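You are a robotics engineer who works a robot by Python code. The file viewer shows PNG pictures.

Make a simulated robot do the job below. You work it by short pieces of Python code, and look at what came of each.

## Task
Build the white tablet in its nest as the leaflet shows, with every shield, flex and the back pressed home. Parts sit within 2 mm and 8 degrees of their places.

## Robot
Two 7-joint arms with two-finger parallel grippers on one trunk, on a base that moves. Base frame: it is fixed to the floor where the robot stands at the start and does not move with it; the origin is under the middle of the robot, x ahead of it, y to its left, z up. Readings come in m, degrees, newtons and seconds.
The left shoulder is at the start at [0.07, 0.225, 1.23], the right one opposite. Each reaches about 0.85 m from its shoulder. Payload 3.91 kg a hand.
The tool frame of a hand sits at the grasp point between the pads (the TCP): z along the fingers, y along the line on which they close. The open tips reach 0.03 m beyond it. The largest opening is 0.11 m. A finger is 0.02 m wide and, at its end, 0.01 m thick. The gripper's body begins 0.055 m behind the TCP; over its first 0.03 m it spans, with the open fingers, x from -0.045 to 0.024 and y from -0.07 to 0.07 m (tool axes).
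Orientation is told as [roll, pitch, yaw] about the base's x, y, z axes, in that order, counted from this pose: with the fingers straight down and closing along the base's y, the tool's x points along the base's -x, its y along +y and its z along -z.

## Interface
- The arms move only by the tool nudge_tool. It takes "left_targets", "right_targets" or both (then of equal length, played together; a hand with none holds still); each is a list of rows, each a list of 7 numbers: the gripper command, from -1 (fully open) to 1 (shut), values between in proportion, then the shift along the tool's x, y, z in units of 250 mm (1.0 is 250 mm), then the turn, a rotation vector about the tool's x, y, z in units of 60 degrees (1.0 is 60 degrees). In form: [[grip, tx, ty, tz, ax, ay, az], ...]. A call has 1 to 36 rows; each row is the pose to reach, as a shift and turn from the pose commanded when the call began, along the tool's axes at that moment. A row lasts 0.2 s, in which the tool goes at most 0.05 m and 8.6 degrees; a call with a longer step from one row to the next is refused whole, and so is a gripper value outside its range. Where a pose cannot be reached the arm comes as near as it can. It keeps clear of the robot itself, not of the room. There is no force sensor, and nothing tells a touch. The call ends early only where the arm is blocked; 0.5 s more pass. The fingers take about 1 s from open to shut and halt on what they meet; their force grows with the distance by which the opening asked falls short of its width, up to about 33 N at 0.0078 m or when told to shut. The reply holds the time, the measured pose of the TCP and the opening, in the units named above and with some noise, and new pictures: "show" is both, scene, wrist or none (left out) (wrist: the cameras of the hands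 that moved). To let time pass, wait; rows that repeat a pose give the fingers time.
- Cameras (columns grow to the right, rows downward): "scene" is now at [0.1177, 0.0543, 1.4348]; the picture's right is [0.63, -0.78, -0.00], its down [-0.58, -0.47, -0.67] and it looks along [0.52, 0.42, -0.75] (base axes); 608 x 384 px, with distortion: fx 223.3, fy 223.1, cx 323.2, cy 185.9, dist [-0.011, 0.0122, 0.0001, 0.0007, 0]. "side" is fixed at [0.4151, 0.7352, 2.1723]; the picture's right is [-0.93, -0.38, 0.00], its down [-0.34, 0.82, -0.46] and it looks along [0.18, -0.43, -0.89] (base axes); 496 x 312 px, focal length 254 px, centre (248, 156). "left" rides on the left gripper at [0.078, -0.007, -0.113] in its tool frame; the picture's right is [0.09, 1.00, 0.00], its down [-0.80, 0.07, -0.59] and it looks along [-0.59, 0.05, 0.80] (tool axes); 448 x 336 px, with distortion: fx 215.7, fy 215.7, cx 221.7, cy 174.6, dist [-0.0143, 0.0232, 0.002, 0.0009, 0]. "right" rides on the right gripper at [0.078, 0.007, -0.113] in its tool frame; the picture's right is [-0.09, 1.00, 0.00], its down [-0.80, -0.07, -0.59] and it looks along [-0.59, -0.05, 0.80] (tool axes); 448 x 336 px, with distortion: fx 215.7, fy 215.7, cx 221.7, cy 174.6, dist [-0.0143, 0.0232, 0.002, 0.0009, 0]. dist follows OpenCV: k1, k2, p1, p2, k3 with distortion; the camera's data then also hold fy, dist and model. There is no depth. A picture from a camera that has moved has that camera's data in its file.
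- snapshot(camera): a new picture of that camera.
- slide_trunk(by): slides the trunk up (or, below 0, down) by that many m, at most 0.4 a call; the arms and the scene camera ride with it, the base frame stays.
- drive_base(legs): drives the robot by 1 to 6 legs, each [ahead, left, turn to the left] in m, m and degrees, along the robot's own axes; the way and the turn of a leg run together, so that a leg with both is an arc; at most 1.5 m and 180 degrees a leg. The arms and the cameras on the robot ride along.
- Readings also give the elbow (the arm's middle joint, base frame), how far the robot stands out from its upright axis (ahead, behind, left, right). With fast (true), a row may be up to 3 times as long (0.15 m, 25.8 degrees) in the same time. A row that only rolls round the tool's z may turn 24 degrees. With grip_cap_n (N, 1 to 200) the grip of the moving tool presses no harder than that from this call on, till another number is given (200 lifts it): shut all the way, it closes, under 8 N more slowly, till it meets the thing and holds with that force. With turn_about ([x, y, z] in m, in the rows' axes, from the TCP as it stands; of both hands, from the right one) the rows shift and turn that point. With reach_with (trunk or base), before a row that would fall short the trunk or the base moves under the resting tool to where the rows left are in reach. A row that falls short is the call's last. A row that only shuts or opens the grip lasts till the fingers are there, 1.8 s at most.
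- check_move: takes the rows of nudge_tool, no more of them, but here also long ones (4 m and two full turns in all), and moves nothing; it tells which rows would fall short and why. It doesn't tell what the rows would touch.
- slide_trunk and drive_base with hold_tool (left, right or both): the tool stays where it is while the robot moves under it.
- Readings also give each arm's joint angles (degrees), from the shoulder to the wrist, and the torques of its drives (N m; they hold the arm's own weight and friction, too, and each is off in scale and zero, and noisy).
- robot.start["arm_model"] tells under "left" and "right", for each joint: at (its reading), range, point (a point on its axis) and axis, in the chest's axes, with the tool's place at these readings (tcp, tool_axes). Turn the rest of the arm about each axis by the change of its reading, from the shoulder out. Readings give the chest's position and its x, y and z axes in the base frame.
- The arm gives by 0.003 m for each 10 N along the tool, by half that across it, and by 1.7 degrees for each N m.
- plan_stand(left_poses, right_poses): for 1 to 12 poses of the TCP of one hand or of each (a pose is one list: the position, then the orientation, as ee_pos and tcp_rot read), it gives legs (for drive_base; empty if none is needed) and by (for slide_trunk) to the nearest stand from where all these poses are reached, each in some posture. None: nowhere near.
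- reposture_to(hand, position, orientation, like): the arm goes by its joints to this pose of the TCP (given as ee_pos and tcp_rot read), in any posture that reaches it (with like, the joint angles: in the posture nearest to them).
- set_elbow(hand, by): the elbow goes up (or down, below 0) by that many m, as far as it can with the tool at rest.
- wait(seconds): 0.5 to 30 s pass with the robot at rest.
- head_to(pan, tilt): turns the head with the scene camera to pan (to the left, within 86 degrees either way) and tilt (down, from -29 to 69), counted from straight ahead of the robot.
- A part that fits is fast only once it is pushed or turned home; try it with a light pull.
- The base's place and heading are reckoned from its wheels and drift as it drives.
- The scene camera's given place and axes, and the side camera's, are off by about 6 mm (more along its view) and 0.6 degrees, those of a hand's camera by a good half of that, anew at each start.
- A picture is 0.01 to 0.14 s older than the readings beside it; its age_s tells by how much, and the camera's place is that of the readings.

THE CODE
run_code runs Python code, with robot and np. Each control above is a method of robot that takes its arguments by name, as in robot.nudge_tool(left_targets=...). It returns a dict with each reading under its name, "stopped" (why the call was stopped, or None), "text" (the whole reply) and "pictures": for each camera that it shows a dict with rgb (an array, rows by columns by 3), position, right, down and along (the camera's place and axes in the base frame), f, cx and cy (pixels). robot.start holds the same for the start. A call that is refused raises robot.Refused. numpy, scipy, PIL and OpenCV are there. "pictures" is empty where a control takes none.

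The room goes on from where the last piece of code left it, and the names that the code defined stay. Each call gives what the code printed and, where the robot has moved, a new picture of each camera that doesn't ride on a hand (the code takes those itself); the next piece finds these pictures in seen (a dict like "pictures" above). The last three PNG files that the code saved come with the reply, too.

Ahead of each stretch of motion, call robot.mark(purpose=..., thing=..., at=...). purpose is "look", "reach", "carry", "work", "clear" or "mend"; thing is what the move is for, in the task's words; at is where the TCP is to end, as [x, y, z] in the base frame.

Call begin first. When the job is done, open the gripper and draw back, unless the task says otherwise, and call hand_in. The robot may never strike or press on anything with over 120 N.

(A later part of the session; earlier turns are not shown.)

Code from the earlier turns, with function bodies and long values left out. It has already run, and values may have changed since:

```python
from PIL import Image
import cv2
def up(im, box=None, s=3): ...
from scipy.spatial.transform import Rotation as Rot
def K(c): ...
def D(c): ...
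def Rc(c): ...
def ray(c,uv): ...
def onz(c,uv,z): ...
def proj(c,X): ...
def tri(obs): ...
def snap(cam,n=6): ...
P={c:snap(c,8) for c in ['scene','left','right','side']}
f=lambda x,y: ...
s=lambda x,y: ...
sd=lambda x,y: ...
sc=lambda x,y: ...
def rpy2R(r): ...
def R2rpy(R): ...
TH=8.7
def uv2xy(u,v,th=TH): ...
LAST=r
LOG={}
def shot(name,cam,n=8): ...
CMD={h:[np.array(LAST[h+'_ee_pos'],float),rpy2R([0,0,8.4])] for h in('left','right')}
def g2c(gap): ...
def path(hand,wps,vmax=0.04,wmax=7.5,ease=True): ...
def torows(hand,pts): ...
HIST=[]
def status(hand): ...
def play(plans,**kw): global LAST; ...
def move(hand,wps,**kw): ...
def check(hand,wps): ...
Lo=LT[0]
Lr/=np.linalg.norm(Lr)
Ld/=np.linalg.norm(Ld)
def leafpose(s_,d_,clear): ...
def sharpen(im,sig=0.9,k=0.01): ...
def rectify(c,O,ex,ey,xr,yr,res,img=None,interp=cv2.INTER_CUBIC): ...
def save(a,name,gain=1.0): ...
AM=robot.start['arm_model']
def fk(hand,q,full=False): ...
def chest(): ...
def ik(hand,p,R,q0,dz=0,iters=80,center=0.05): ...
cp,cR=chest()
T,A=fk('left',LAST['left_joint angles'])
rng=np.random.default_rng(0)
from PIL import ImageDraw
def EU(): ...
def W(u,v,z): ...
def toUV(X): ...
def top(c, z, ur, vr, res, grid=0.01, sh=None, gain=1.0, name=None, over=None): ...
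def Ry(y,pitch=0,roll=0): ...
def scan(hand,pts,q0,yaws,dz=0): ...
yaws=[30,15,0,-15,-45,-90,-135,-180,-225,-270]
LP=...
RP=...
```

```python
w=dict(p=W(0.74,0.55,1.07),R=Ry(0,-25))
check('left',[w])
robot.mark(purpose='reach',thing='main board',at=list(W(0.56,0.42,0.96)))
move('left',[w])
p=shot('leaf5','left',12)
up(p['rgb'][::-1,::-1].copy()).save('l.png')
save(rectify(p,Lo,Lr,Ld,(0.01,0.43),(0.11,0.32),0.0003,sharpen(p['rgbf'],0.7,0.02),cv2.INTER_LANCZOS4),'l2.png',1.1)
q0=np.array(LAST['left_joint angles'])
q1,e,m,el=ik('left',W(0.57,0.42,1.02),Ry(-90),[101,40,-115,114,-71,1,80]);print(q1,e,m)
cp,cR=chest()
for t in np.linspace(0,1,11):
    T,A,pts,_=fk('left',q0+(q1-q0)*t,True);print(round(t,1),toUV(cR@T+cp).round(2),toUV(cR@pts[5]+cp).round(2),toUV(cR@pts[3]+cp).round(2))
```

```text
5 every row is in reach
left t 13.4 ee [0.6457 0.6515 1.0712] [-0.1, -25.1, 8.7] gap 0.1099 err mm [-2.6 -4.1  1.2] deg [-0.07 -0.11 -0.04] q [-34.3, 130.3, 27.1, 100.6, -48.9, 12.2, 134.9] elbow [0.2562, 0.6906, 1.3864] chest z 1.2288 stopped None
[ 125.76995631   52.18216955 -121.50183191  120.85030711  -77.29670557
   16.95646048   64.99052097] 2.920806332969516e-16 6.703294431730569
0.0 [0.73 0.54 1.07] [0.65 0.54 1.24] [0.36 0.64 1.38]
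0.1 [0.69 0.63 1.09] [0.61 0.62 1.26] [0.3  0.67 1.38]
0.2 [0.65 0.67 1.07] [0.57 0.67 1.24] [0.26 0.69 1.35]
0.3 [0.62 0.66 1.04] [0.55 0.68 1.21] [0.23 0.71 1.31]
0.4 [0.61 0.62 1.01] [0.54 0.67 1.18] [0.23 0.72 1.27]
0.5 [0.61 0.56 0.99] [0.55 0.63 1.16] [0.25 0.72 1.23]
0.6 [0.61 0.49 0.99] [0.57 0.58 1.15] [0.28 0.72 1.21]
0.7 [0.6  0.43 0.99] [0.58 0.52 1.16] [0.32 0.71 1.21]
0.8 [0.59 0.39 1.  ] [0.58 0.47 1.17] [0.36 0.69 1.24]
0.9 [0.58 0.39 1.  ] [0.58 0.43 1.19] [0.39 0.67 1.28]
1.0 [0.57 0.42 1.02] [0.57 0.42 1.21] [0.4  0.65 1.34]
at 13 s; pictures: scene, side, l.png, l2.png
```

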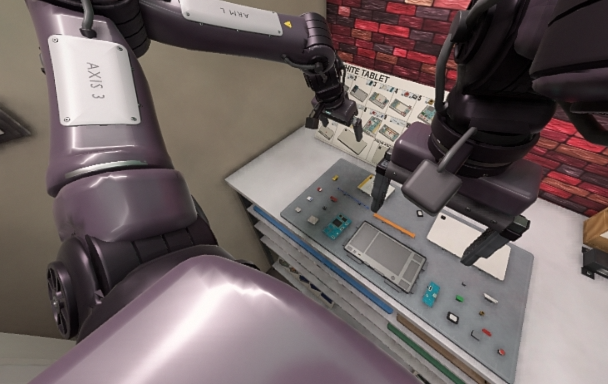

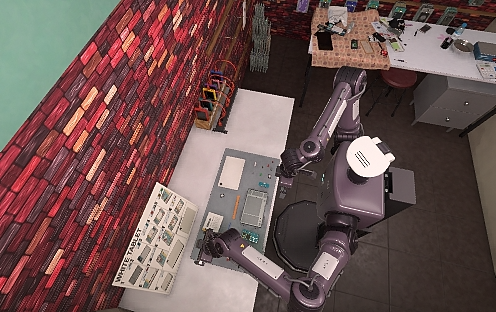

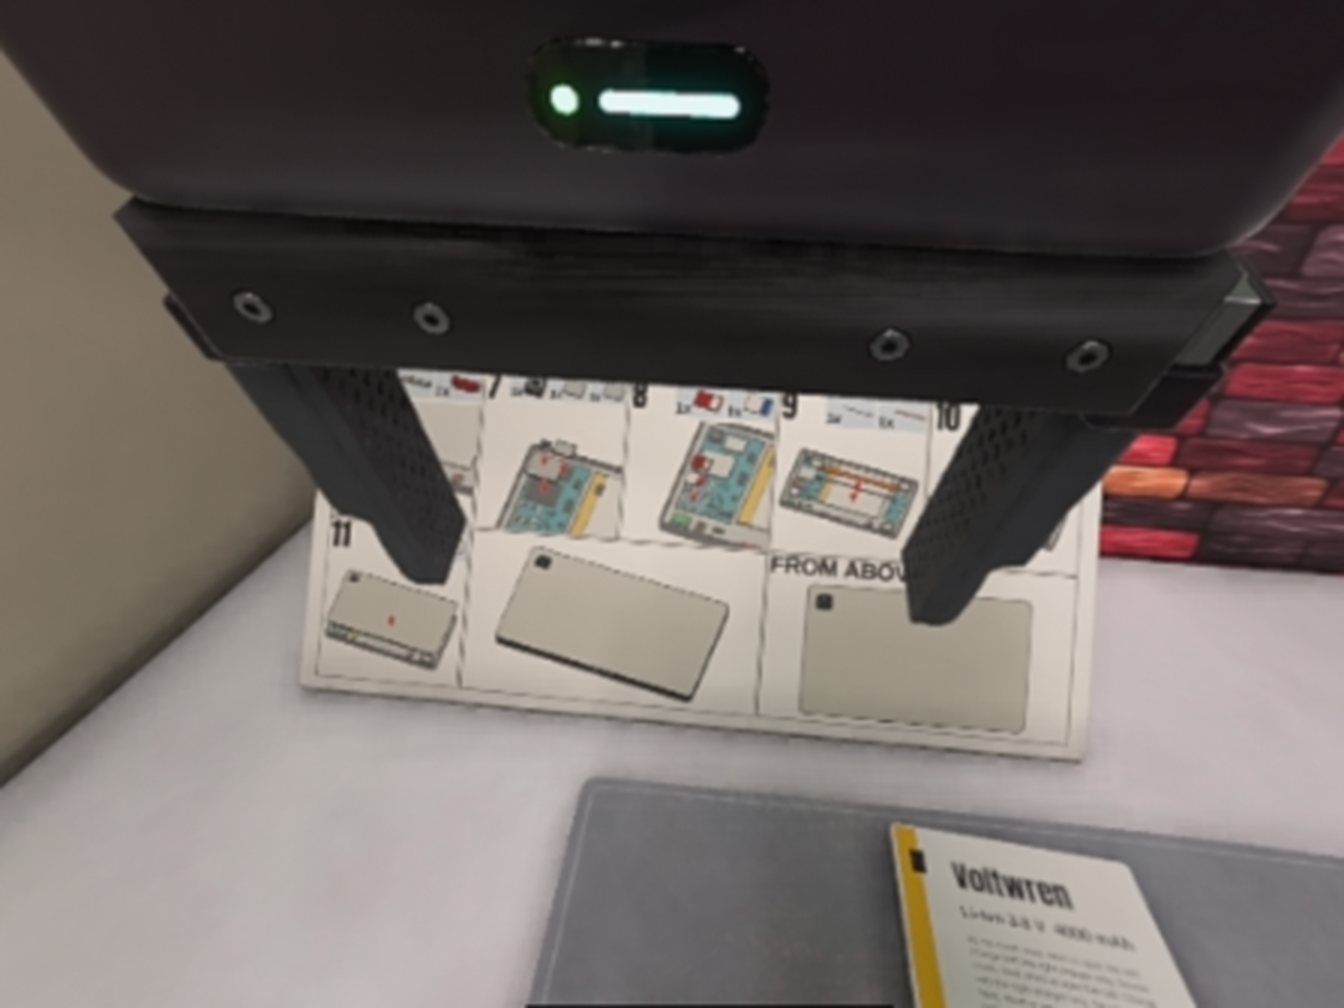

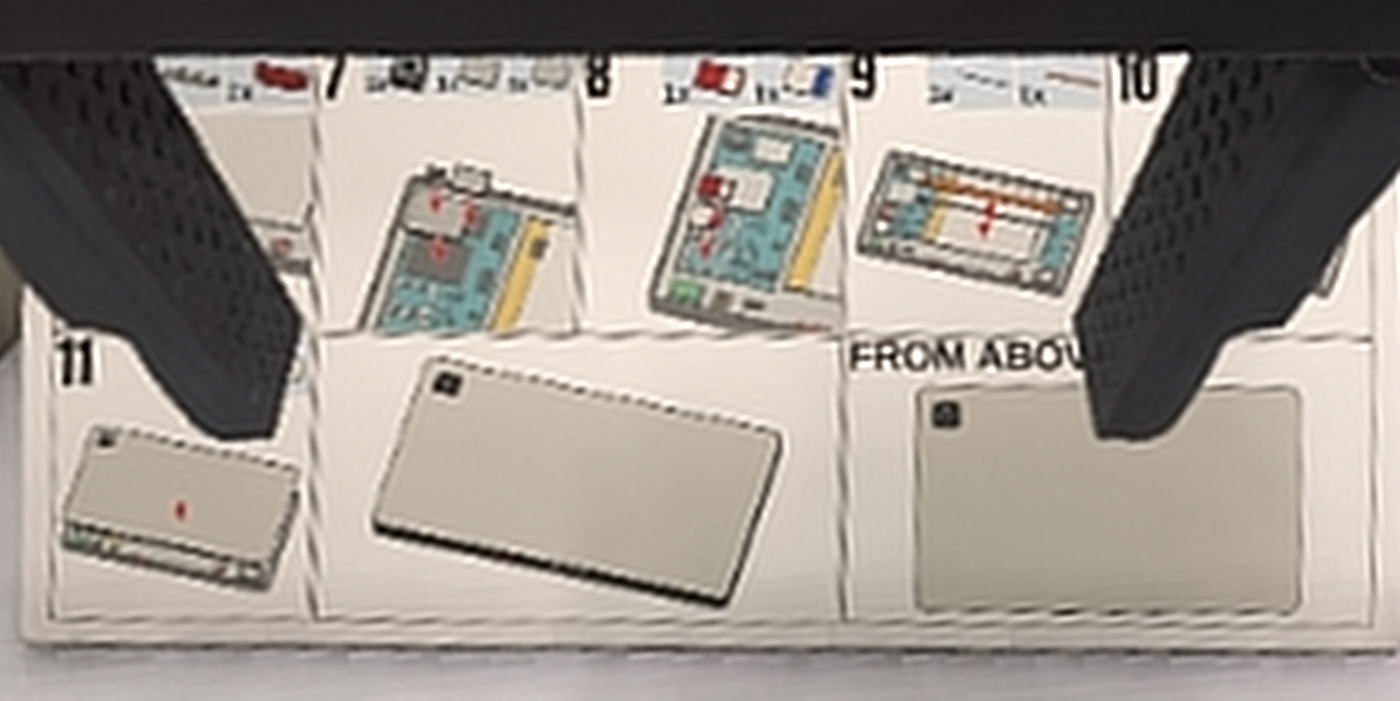

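```python
w1=dict(p=W(0.57,0.28,0.975),R=Ry(-90))
w2=dict(p=W(0.56,0.13,0.965),R=Ry(-90))
check('right',[w1,w2])
robot.mark(purpose='reach',thing='small board',at=list(w2['p']))
move('right',[w1])
p=shot('R1','right',12);up(p['rgb']).save('r.png')
top(p,0.875,(0.50,0.64),(0.16,0.39),0.00016,0.01,name='r2.png');
```

```text
16 every row is in reach
right t 17.0 ee [0.5218 0.36   0.9761] [-0.1, -0.2, -81.4] gap 0.1099 err mm [ 0.7 -3.   1.1] deg [-0.21  0.07 -0.1 ] q [121.9, -7.2, -120.8, 95.1, -52.5, 28.5, -77.2] elbow [0.4722, 0.0987, 1.3742] chest z 1.2291 stopped None
at 17 s; pictures: scene, side, r.png, r2.png
```

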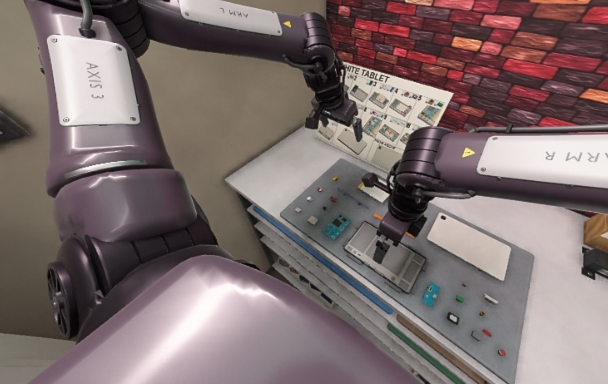

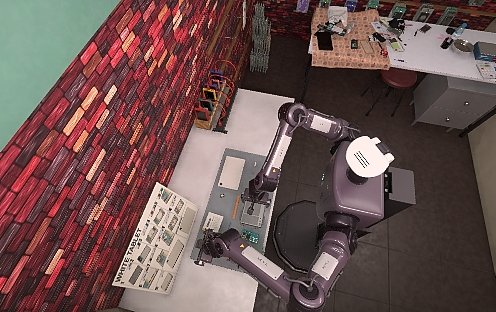

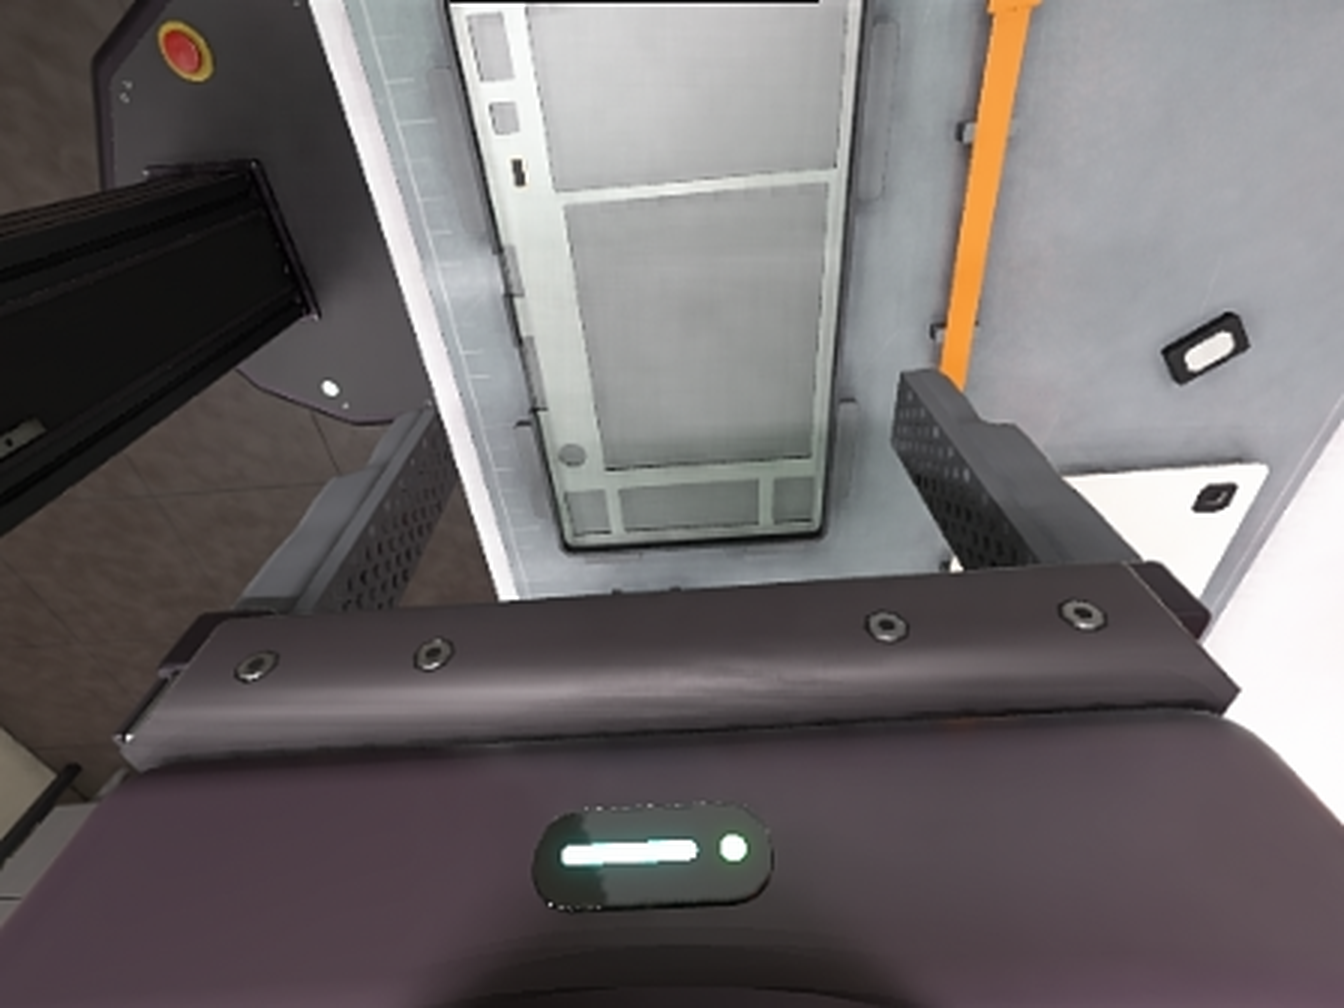

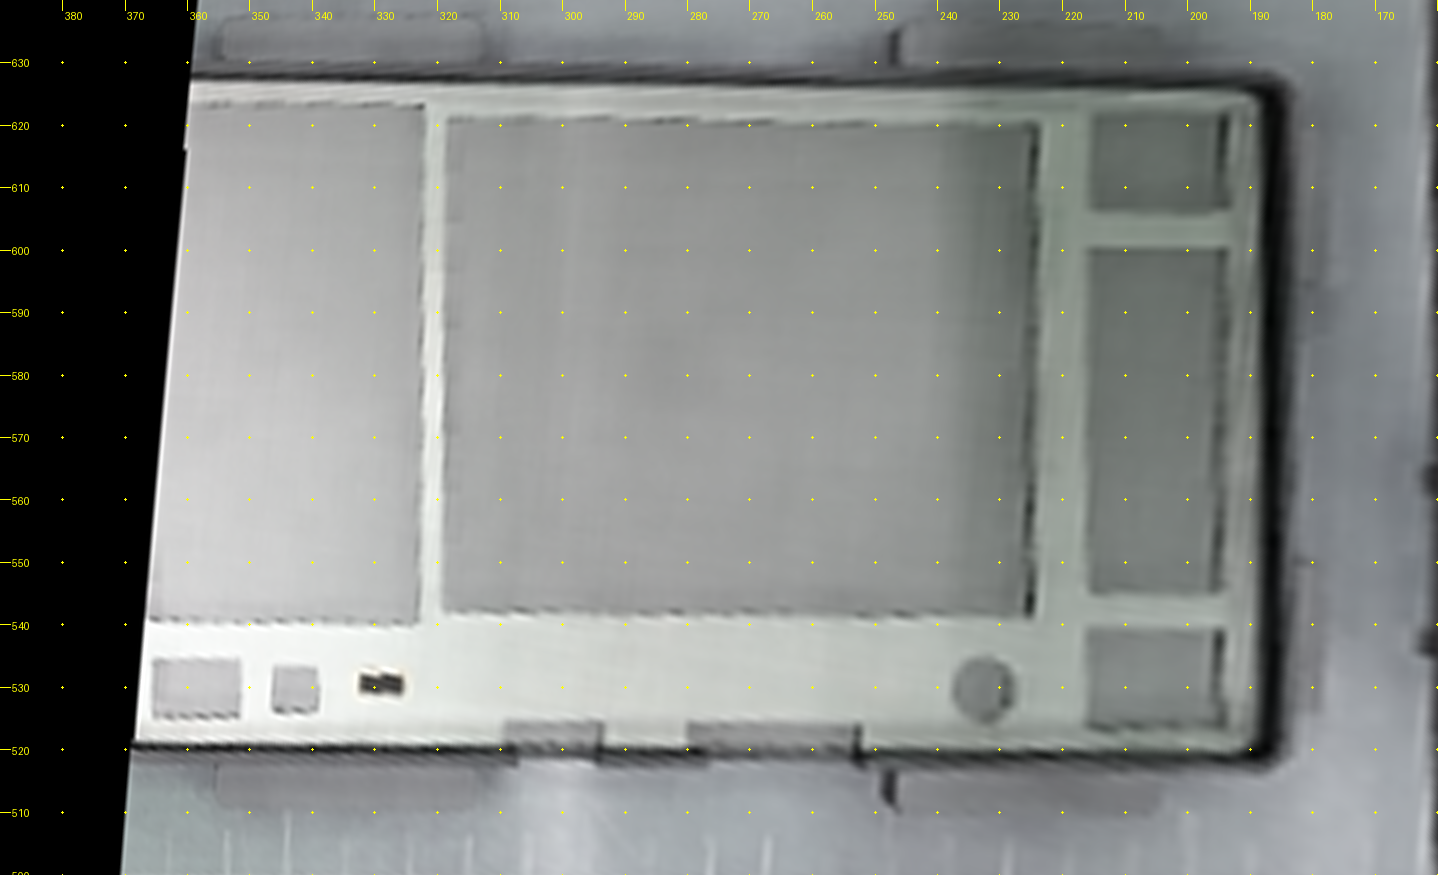

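```python
move('right',[w2])
for h in HIST: print(h[0],h[4]['chest position'],h[4]['chest axes'][2],h[4]['robot x, y, heading'],h[4]['left_ee_pos'],h[4]['left_tcp_rot'],h[4]['right_ee_pos'],h[4]['right_tcp_rot'])
p=shot('R2','right',12);up(p['rgb']).save('r.png')
top(p,0.875,(0.50,0.66),(-0.03,0.23),0.00018,0.01,name='r2.png');
```

```text
right t 18.3 ee [0.5332 0.2121 0.9652] [-0.1, -0.2, -81.3] gap 0.1099 err mm [-0.7 -1.1  0.2] deg [-0.21  0.07 -0.  ] q [127.0, 15.9, -130.6, 116.9, -49.5, 19.7, -85.3] elbow [0.4766, -0.0258, 1.3944] chest z 1.2294 stopped None
left [0.1305, 0.2227, 1.2306] [0.0039, 0.0027, 1.0] [0.1272, 0.2211, 8.4] [0.8209, 0.7817, 1.1169] [-0.6, -59.8, 8.8] [0.4215, 0.3073, 1.211] [-0.2, 0.2, 8.3]
left [0.1305, 0.2221, 1.2305] [0.0036, 0.002, 1.0] [0.1272, 0.2211, 8.4] [0.8693, 0.5714, 1.1197] [-0.2, -60.2, 8.8] [0.4205, 0.3074, 1.2112] [-0.2, 0.2, 8.4]
left [0.1314, 0.221, 1.229] [0.0036, 0.0017, 1.0] [0.1272, 0.2211, 8.4] [0.8284, 0.5617, 1.0474] [-0.2, -60.2, 8.8] [0.4216, 0.3071, 1.2109] [-0.2, 0.2, 8.3]
left [0.1304, 0.2222, 1.2307] [0.0034, 0.0024, 1.0] [0.1272, 0.2211, 8.4] [0.7967, 0.7609, 1.0468] [-0.1, -60.2, 8.8] [0.4216, 0.3071, 1.2109] [-0.2, 0.2, 8.3]
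left [0.1304, 0.2212, 1.2288] [0.0029, 0.0019, 1.0] [0.1272, 0.2211, 8.4] [0.6457, 0.6515, 1.0712] [-0.1, -25.1, 8.7] [0.4214, 0.3068, 1.211] [-0.1, 0.2, 8.3]
right [0.13, 0.2218, 1.2291] [0.0038, 0.0026, 1.0] [0.1272, 0.2211, 8.4] [0.6459, 0.6518, 1.0708] [-0.1, -25.1, 8.7] [0.5218, 0.36, 0.9761] [-0.1, -0.2, -81.4]
right [0.1301, 0.2213, 1.2294] [0.0038, 0.0023, 1.0] [0.1272, 0.2211, 8.4] [0.6461, 0.6527, 1.0714] [-0.1, -25.1, 8.7] [0.5332, 0.2121, 0.9652] [-0.1, -0.2, -81.3]
at 18 s; pictures: scene, side, r.png, r2.png
```

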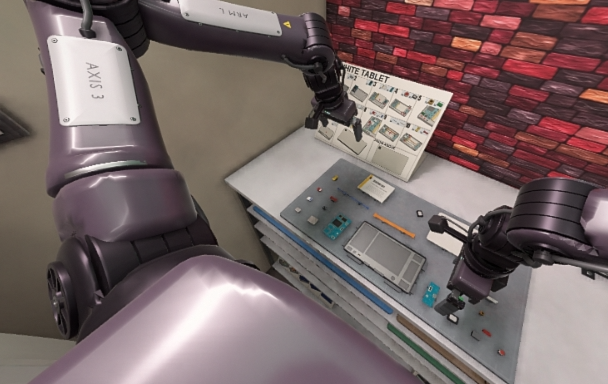

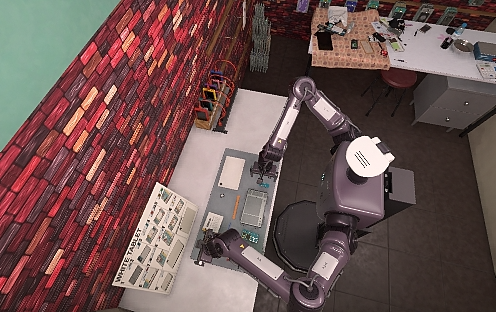

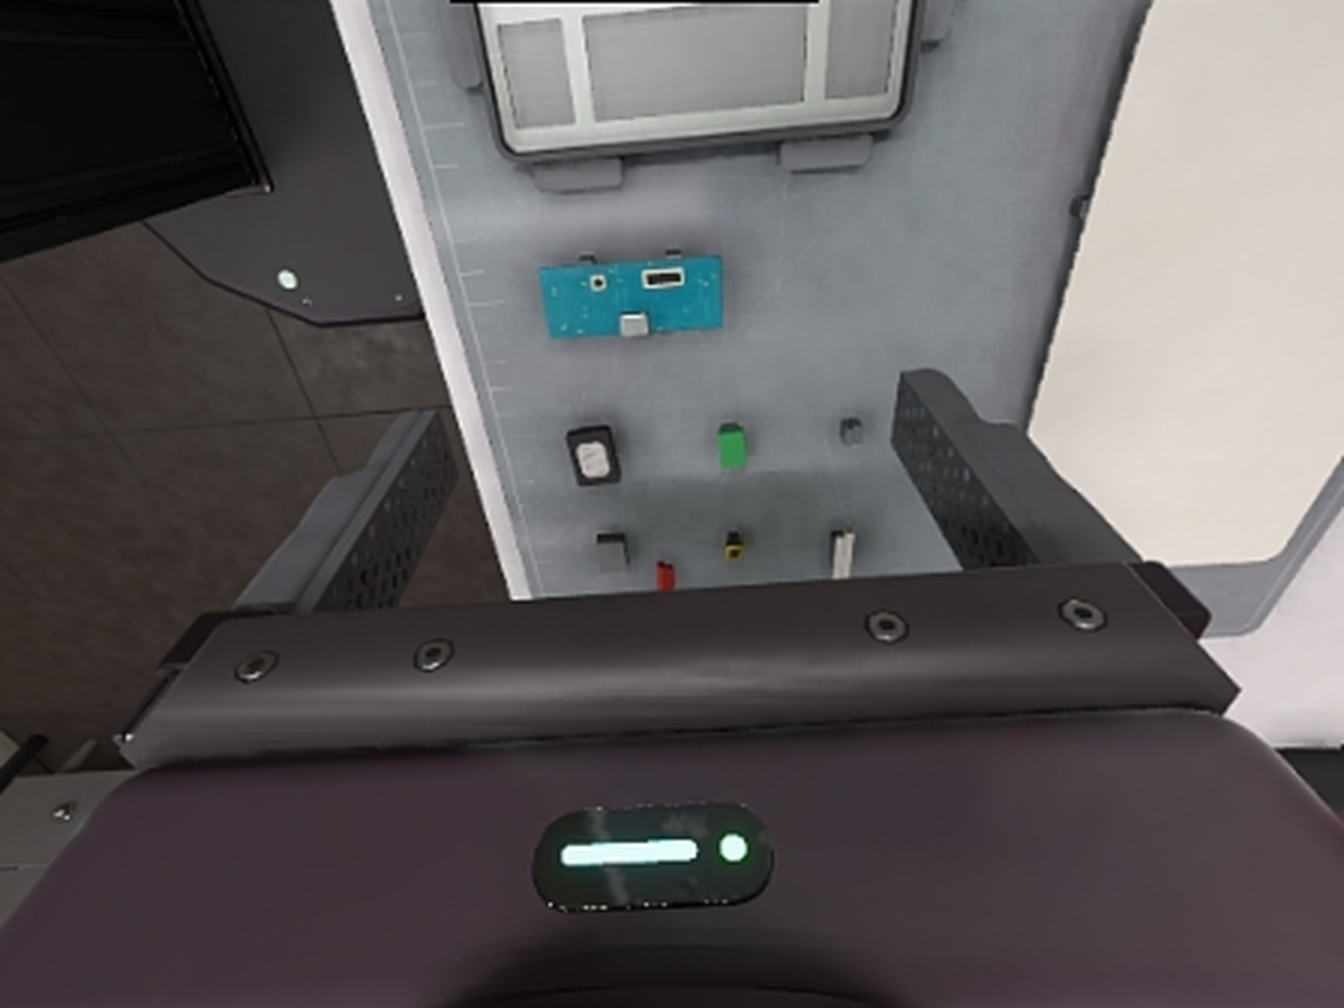

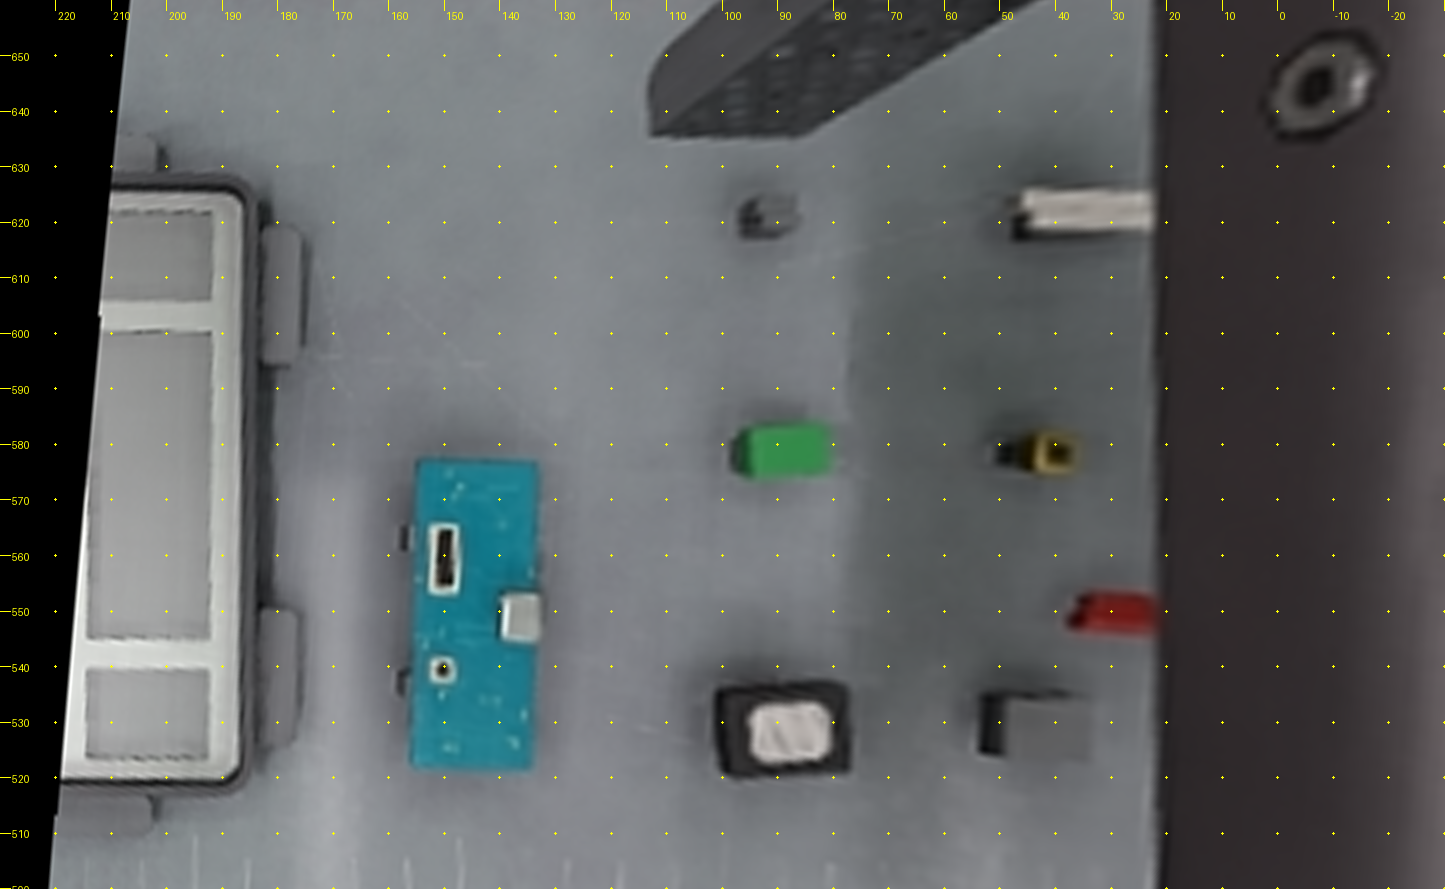

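```python
pt=W(0.57,0.41,0.99);Rt=Ry(-90)
q1,e,m,el=ik('left',pt,Rt,[101,40,-115,114,-71,1,80]);print(q1,e,m)
robot.mark(purpose='reach',thing='main board',at=list(W(0.56,0.42,0.905)))
try:
    LAST=robot.reposture_to(hand='left',position=[float(x) for x in pt],orientation=[float(x) for x in R2rpy(Rt)],like=[float(x) for x in q1])
    CMD['left']=[pt.copy(),Rt.copy()];status('left');print(LAST['text'])
    p=shot('L1','left',16);up(p['rgb']).save('l.png')
    top(p,0.875,(0.50,0.64),(0.26,0.51),0.00018,0.01,name='l2.png');
except robot.Refused as ex: print('refused',ex)
```

```text
[ 119.82251666   50.80641477 -120.56016633  120.33198084  -74.94301251
   12.38961516   66.57516448] 3.386660586844493e-16 9.056987486351034
left t 24.1 ee [0.502  0.4902 0.9907] [0.1, 0.1, -81.3] gap 0.1099 err mm [ 0.6 -1.3  0.7] deg [ 0.11 -0.08 -0.  ] q [118.9, 51.1, -119.1, 120.9, -75.8, 12.0, 67.1] elbow [0.3104, 0.7011, 1.3206] chest z 1.2306 stopped None
clock: 24.1
left_ee_pos: [0.502, 0.4902, 0.9907]
left_tcp_rot: [0.1, 0.1, -81.3]
left_finger_gap: 0.1099
left_joint angles: [118.9, 51.1, -119.1, 120.9, -75.8, 12.0, 67.1]
left_joint torques: [12.67, -3.14, 8.17, -1.51, -0.11, 0.0, -0.09]
left_elbow: [0.3104, 0.7011, 1.3206]
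right_ee_pos: [0.5333, 0.2117, 0.9651]
right_tcp_rot: [-0.1, -0.3, -81.4]
right_finger_gap: 0.1099
right_joint angles: [126.3, 16.3, -129.9, 116.7, -50.4, 19.4, -85.6]
right_joint torques: [12.9, 1.49, 4.58, -2.51, -0.05, 0.07, 0.04]
right_elbow: [0.4778, -0.0258, 1.3939]
trunk travel left (down, up): [-0.725, 0.215]
robot x, y, heading: [0.1272, 0.2211, 8.4]
stands out: [0.481, 0.265, 0.523, 0.364]
chest position: [0.1304, 0.2217, 1.2306]
chest axes: [[0.9895, 0.1448, -0.004], [-0.1448, 0.9895, -0.0009], [0.0038, 0.0015, 1.0]]
head pan, tilt: [38.8, 48.1]
at 24 s; pictures: scene, side, l.png, l2.png
```

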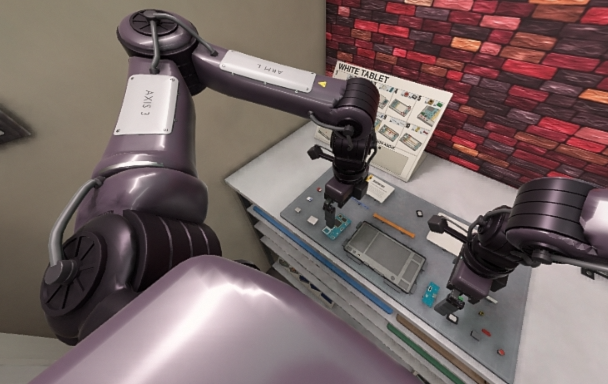

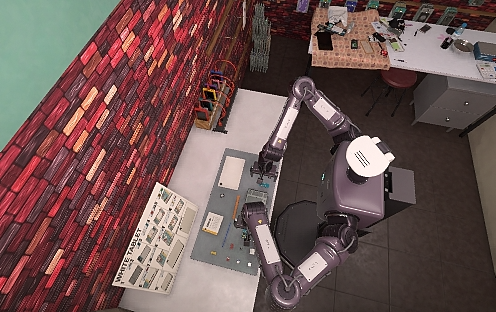

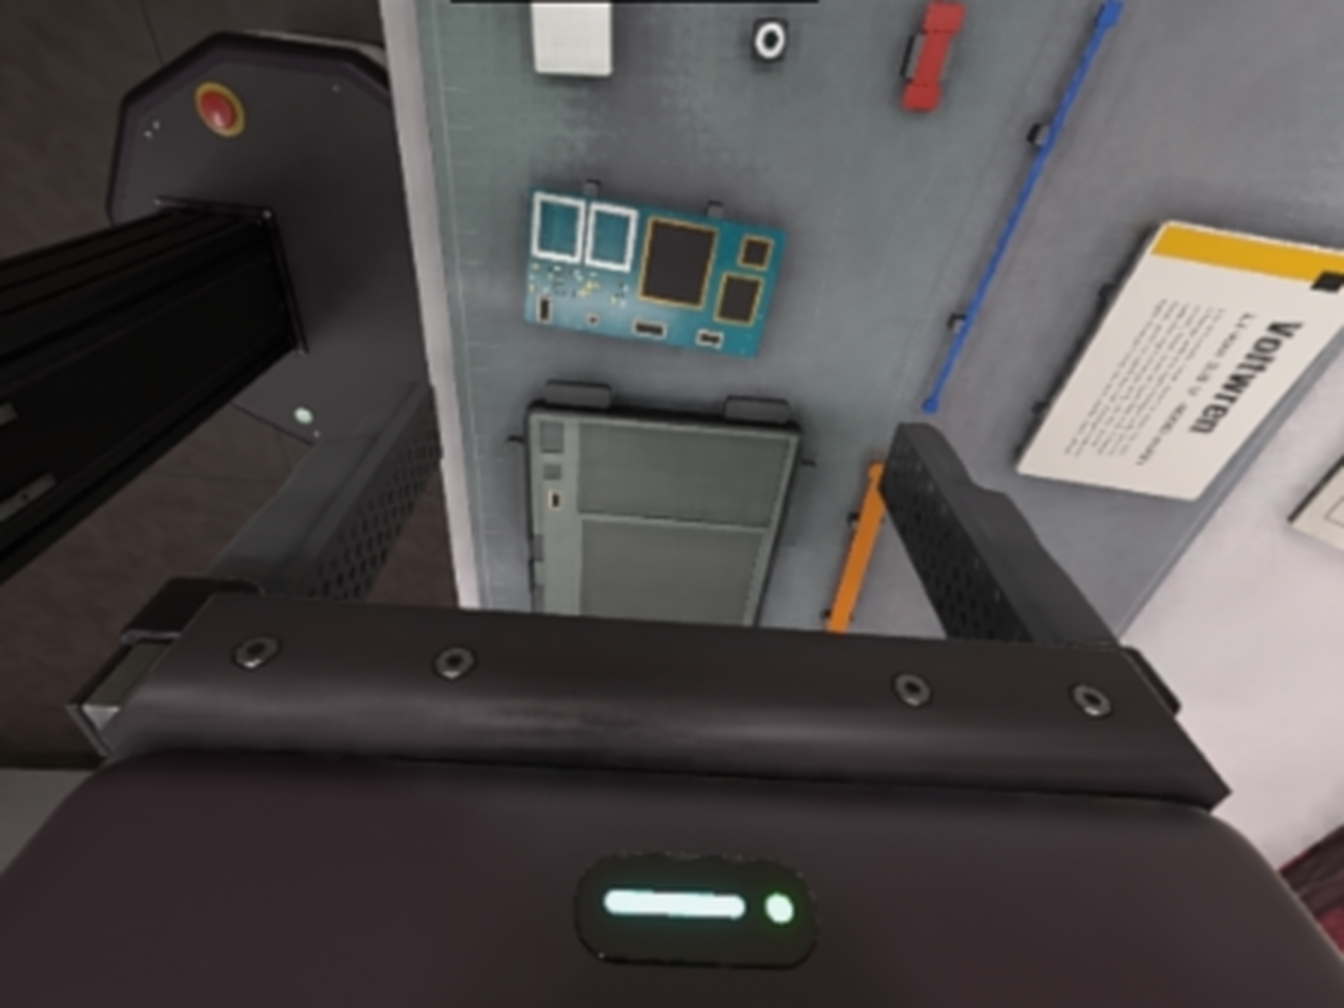

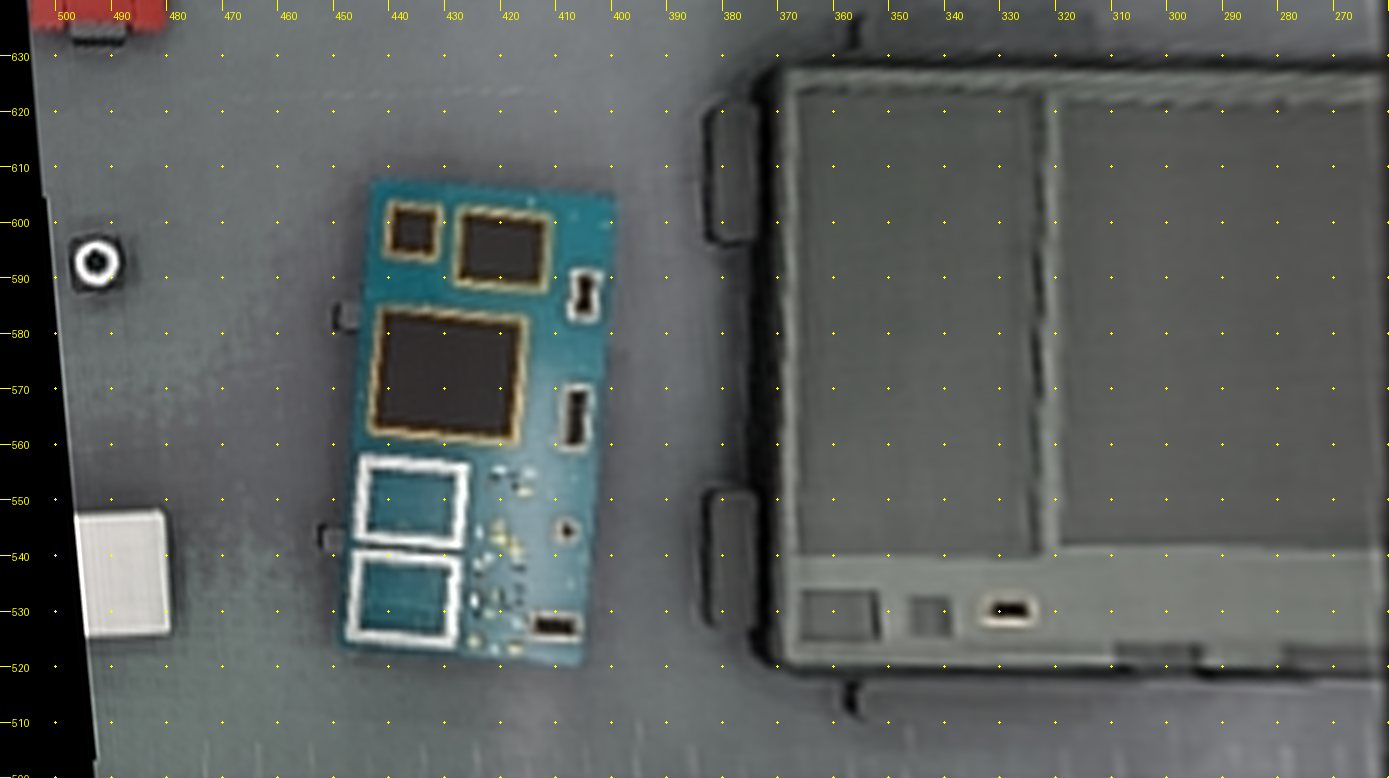

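```python
NOM={}
for cam in('left','right'):
    ps=[];Rs=[]
    for k,p in LOG.items():
        if p['cam']==cam:
            R=rpy2R(p['rot']);ps.append(R.T@(p['position']-p['ee']));Rs.append(R.T@Rc(p))
    NOM[cam]=(np.mean(ps,0),Rot.from_matrix(Rs).mean().as_matrix());print(cam,NOM[cam],np.std(ps,0))
def toolcam(cam,delta=None):
    p=[v for v in LOG.values() if v['cam']==cam][0];t,R=NOM[cam]
    if delta is not None: t=t+delta[:3];R=Rot.from_rotvec(delta[3:]).as_matrix()@R
    return dict(position=t,right=R[:,0],down=R[:,1],along=R[:,2],f=p['f'],fy=p['fy'],cx=p['cx'],cy=p['cy'],dist=p['dist'])
def zoom(img,box,s,polys=(),pts=(),gain=1.0,gamma=1.0):
    a=np.clip(img*gain,0,255);a=255*(a/255)**gamma
    x0,y0,x1,y1=box
    a=cv2.resize(a[y0:y1,x0:x1].astype(np.float32),None,fx=s,fy=s,interpolation=cv2.INTER_CUBIC)
    im=Image.fromarray(np.clip(a,0,255).astype(np.uint8));d=ImageDraw.Draw(im)
    T=lambda q:((q[0]-x0+.5)*s-.5,(q[1]-y0+.5)*s-.5)
    for pl in polys: d.line([T(q) for q in pl],fill=(255,0,255))
    for q in pts:
        x,y=T(q);d.ellipse([x-2,y-2,x+2,y+2],fill=(255,0,0))
    for x in range(-(-x0//10)*10,x1,10): d.line([T((x,0))[0],0,T((x,0))[0],8],fill=(255,255,0));d.text((T((x,0))[0]+2,8),str(x),fill=(255,255,0))
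    for y in range(-(-y0//10)*10,y1,10): d.line([0,T((0,y))[1],8,T((0,y))[1]],fill=(255,255,0));d.text((10,T((0,y))[1]-5),str(y),fill=(255,255,0))
    return im
def fingerpolys(tc,gap):
    out=[]
    for sg in(-1,1):
        y=sg*gap/2
        out.append(proj(tc,[[.01,y,-.03],[.01,y,.03],[-.01,y,.03],[-.01,y,-.03]]));out.append(proj(tc,[[.01,y,.03],[.01,y+sg*.01,.03],[.01,y+sg*.01,0.01]]))
    return out
def hcat(ims):
    w=sum(i.width for i in ims);h=max(i.height for i in ims);o=Image.new('RGB',(w,h));x=0
    for i in ims:o.paste(i,(x,0));x+=i.width
    return o
def vcat(ims):
    w=max(i.width for i in ims);h=sum(i.height for i in ims);o=Image.new('RGB',(w,h));y=0
    for i in ims:o.paste(i,(0,y));y+=i.height
    return o
pl=fingerpolys(toolcam('left'),0.1099);im=LOG['leaf2']['rgbf']
hcat([zoom(im,(95,115,165,205),10,pl,gamma=.6),zoom(im,(280,125,350,215),10,pl,gamma=.6)]).save('l.png')
pl=fingerpolys(toolcam('right'),0.1099)
hcat([zoom(P['right']['rgbf'],(95,120,165,210),10,pl,gamma=.7),zoom(LOG['R2']['rgbf'],(285,110,355,200),10,pl,gamma=.7)]).save('r.png')
```

```text
left (array([ 0.07832609, -0.00719647, -0.11326477]), array([[ 8.90644448e-02, -8.01130780e-01, -5.91825142e-01],
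       [ 9.96025852e-01,  7.17353253e-02,  5.27877411e-02],
       [ 1.64884890e-04, -5.94174652e-01,  8.04336034e-01]])) [0.00104409 0.00103774 0.00056527]
right (array([ 0.07793568,  0.00714905, -0.11277346]), array([[-0.08722904, -0.80063571, -0.59276771],
       [ 0.99618495, -0.06856568, -0.05398426],
       [ 0.00257821, -0.59521526,  0.80356216]])) [5.12269393e-04 5.70104811e-05 4.41681654e-04]
at 24 s; pictures: l.png, r.png
```

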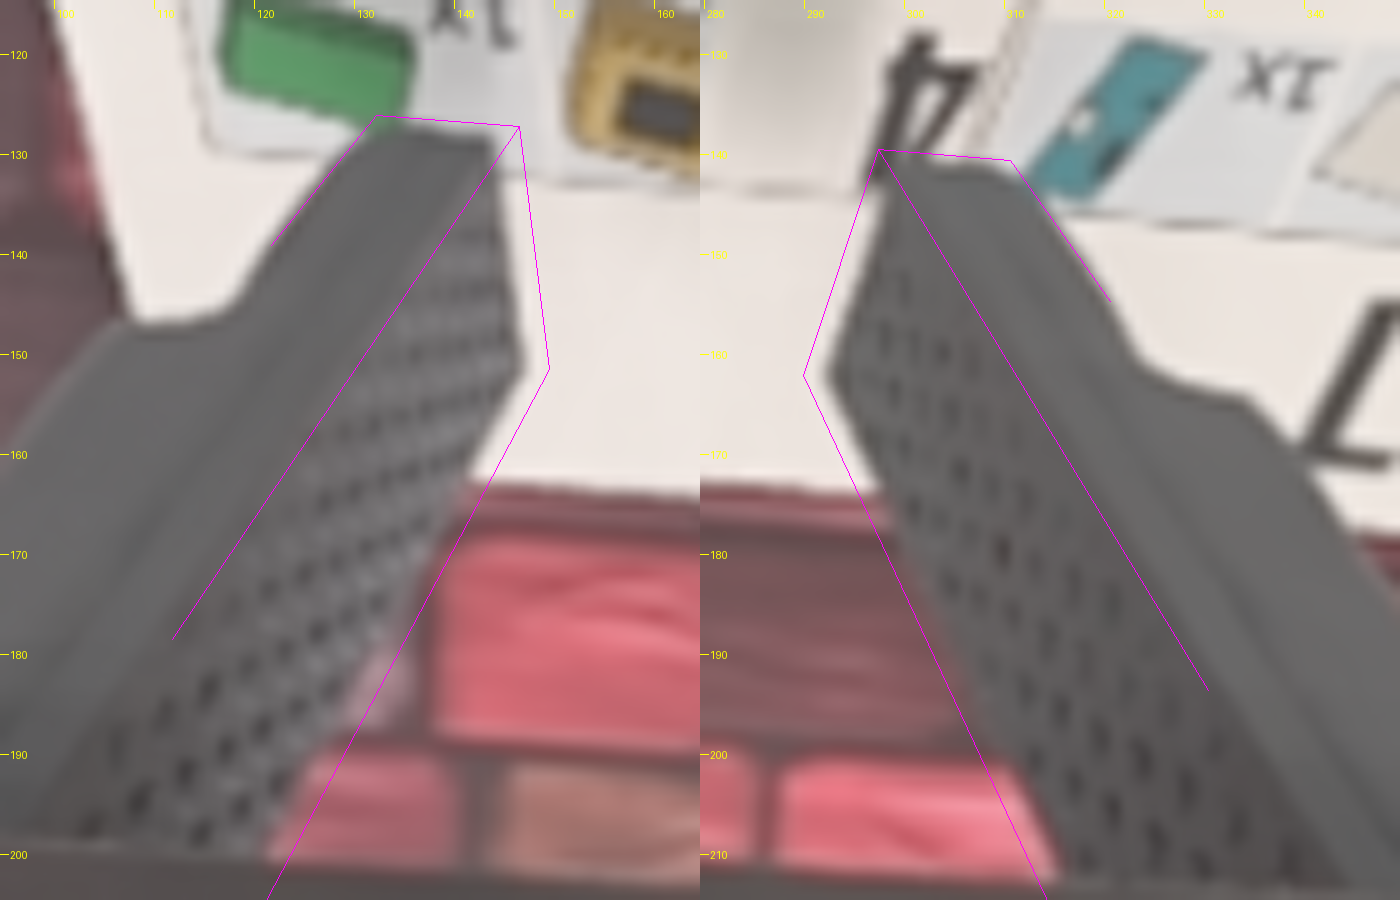

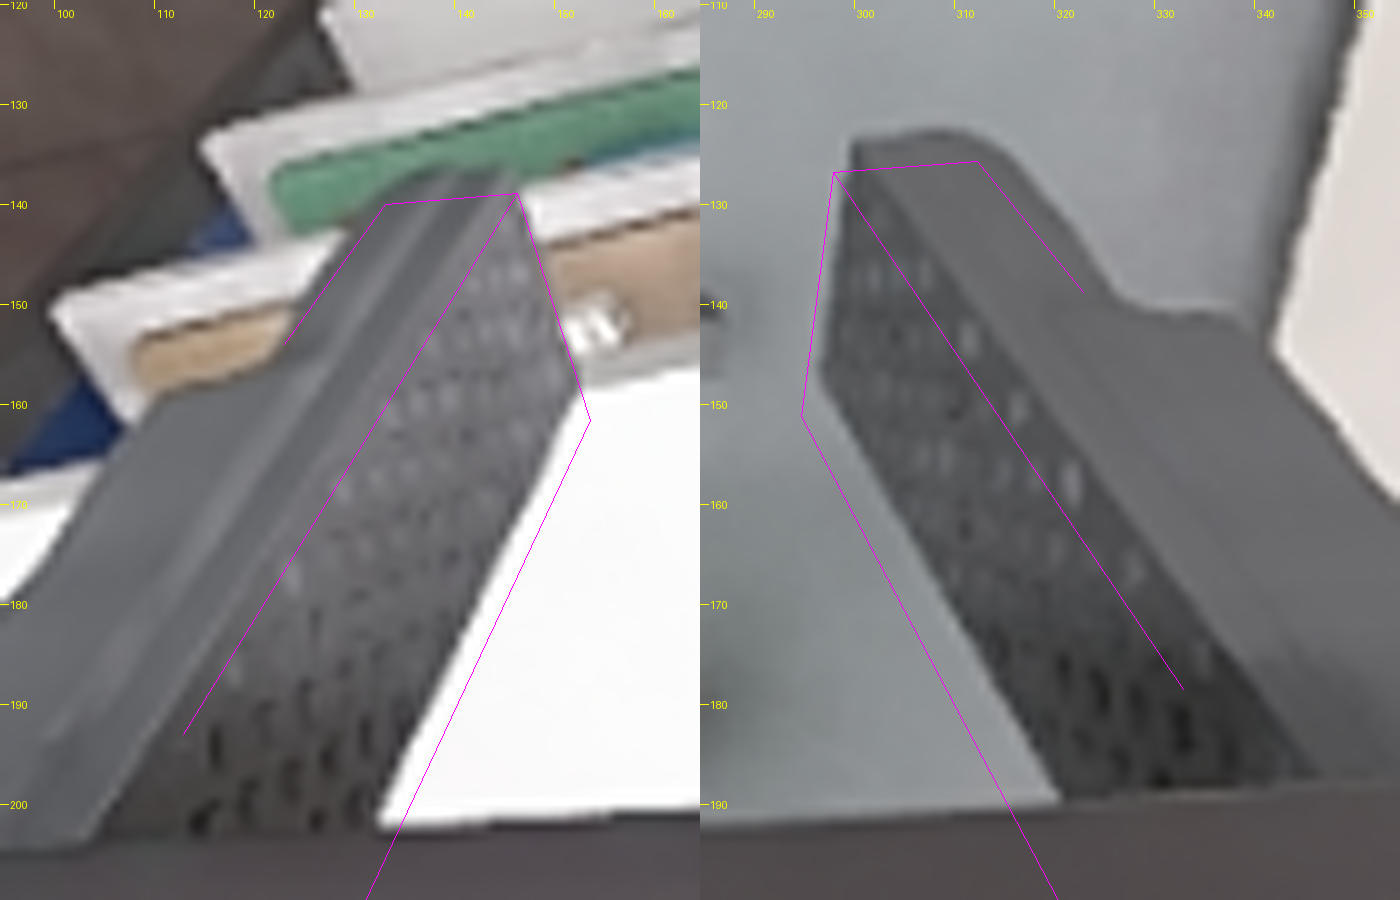

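```python
for k,p in LOG.items():
    if p['cam'] in('left','right'):
        R=rpy2R(p['rot']);print(k,(1000*R.T@(p['position']-p['ee'])).round(2),Rot.from_matrix(R.T@Rc(p)@NOM[p['cam']][1].T).as_rotvec(degrees=True).round(2),p['position'].round(5))
for cam in('left','right'):
    p=robot.start['pictures'][cam];R=rpy2R(robot.start[cam+'_tcp_rot']);print('start',(1000*R.T@(p['position']-np.array(robot.start[cam+'_ee_pos']))).round(2))
for i in range(3):
    r=robot.snapshot(camera='left');print(r['taken'],{k:v for k,v in r['pictures']['left'].items() if k in('position','along','right','age_s')})
r=robot.snapshot(camera='right');print(r['taken'],{k:v for k,v in r['pictures']['right'].items() if k in('position','along','right','age_s')})
print([m for m in dir(robot) if not m.startswith('_')])
```

```text
B_left [  79.86   -8.15 -112.37] [ 0.    0.11 -0.07] [0.3319 0.6283 1.2941]
B_right [  78.62    7.22 -112.35] [-0.11 -0.08  0.08] [0.3425 0.3037 1.3237]
leaf1 [  78.45   -9.31 -112.83] [-0.19 -0.04 -0.12] [0.6867 0.7527 1.1059]
leaf2 [  77.86   -6.54 -113.79] [-0.04  0.01  0.  ] [0.7344 0.5443 1.1087]
leaf3 [  76.72   -6.57 -114.22] [-0.09  0.04  0.1 ] [0.6937 0.5346 1.0376]
leaf4 [  77.3    -6.69 -113.02] [0.15 0.1  0.07] [0.6628 0.7336 1.0359]
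leaf5 [  78.63   -6.93 -113.35] [ 0.02 -0.14  0.03] [0.5288 0.6268 1.1405]
R1 [  77.8     7.08 -112.58] [ 0.06  0.01 -0.06] [0.5173 0.4384 1.0884]
R2 [  77.39    7.15 -113.38] [ 0.05  0.07 -0.01] [0.5287 0.2901 1.0783]
L1 [  79.48   -6.18 -113.27] [ 0.15 -0.09 -0.01] [0.4837 0.5676 1.1041]
start [  78.1    -7.   -112.69]
start [  78.9     6.8  -112.71]
 {'position': array([0.4837, 0.5676, 1.1041]), 'right': array([ 0.9711,  0.2389, -0.001 ]), 'along': array([ 0.1411, -0.5769, -0.8045]), 'age_s': 0.045}
 {'position': array([0.4837, 0.5676, 1.1041]), 'right': array([ 0.9711,  0.2389, -0.001 ]), 'along': array([ 0.1411, -0.5769, -0.8045]), 'age_s': 0.045}
 {'position': array([0.4837, 0.5676, 1.1041]), 'right': array([ 0.9711,  0.2389, -0.001 ]), 'along': array([ 0.1411, -0.5769, -0.8045]), 'age_s': 0.045}
 {'position': array([0.5289, 0.2897, 1.0781]), 'right': array([ 0.9979,  0.0641, -0.0052]), 'along': array([ 0.0341, -0.5965, -0.8019]), 'age_s': 0.044}
['Refused', 'start']
at 24 s; pictures: none, as the robot has not moved
```

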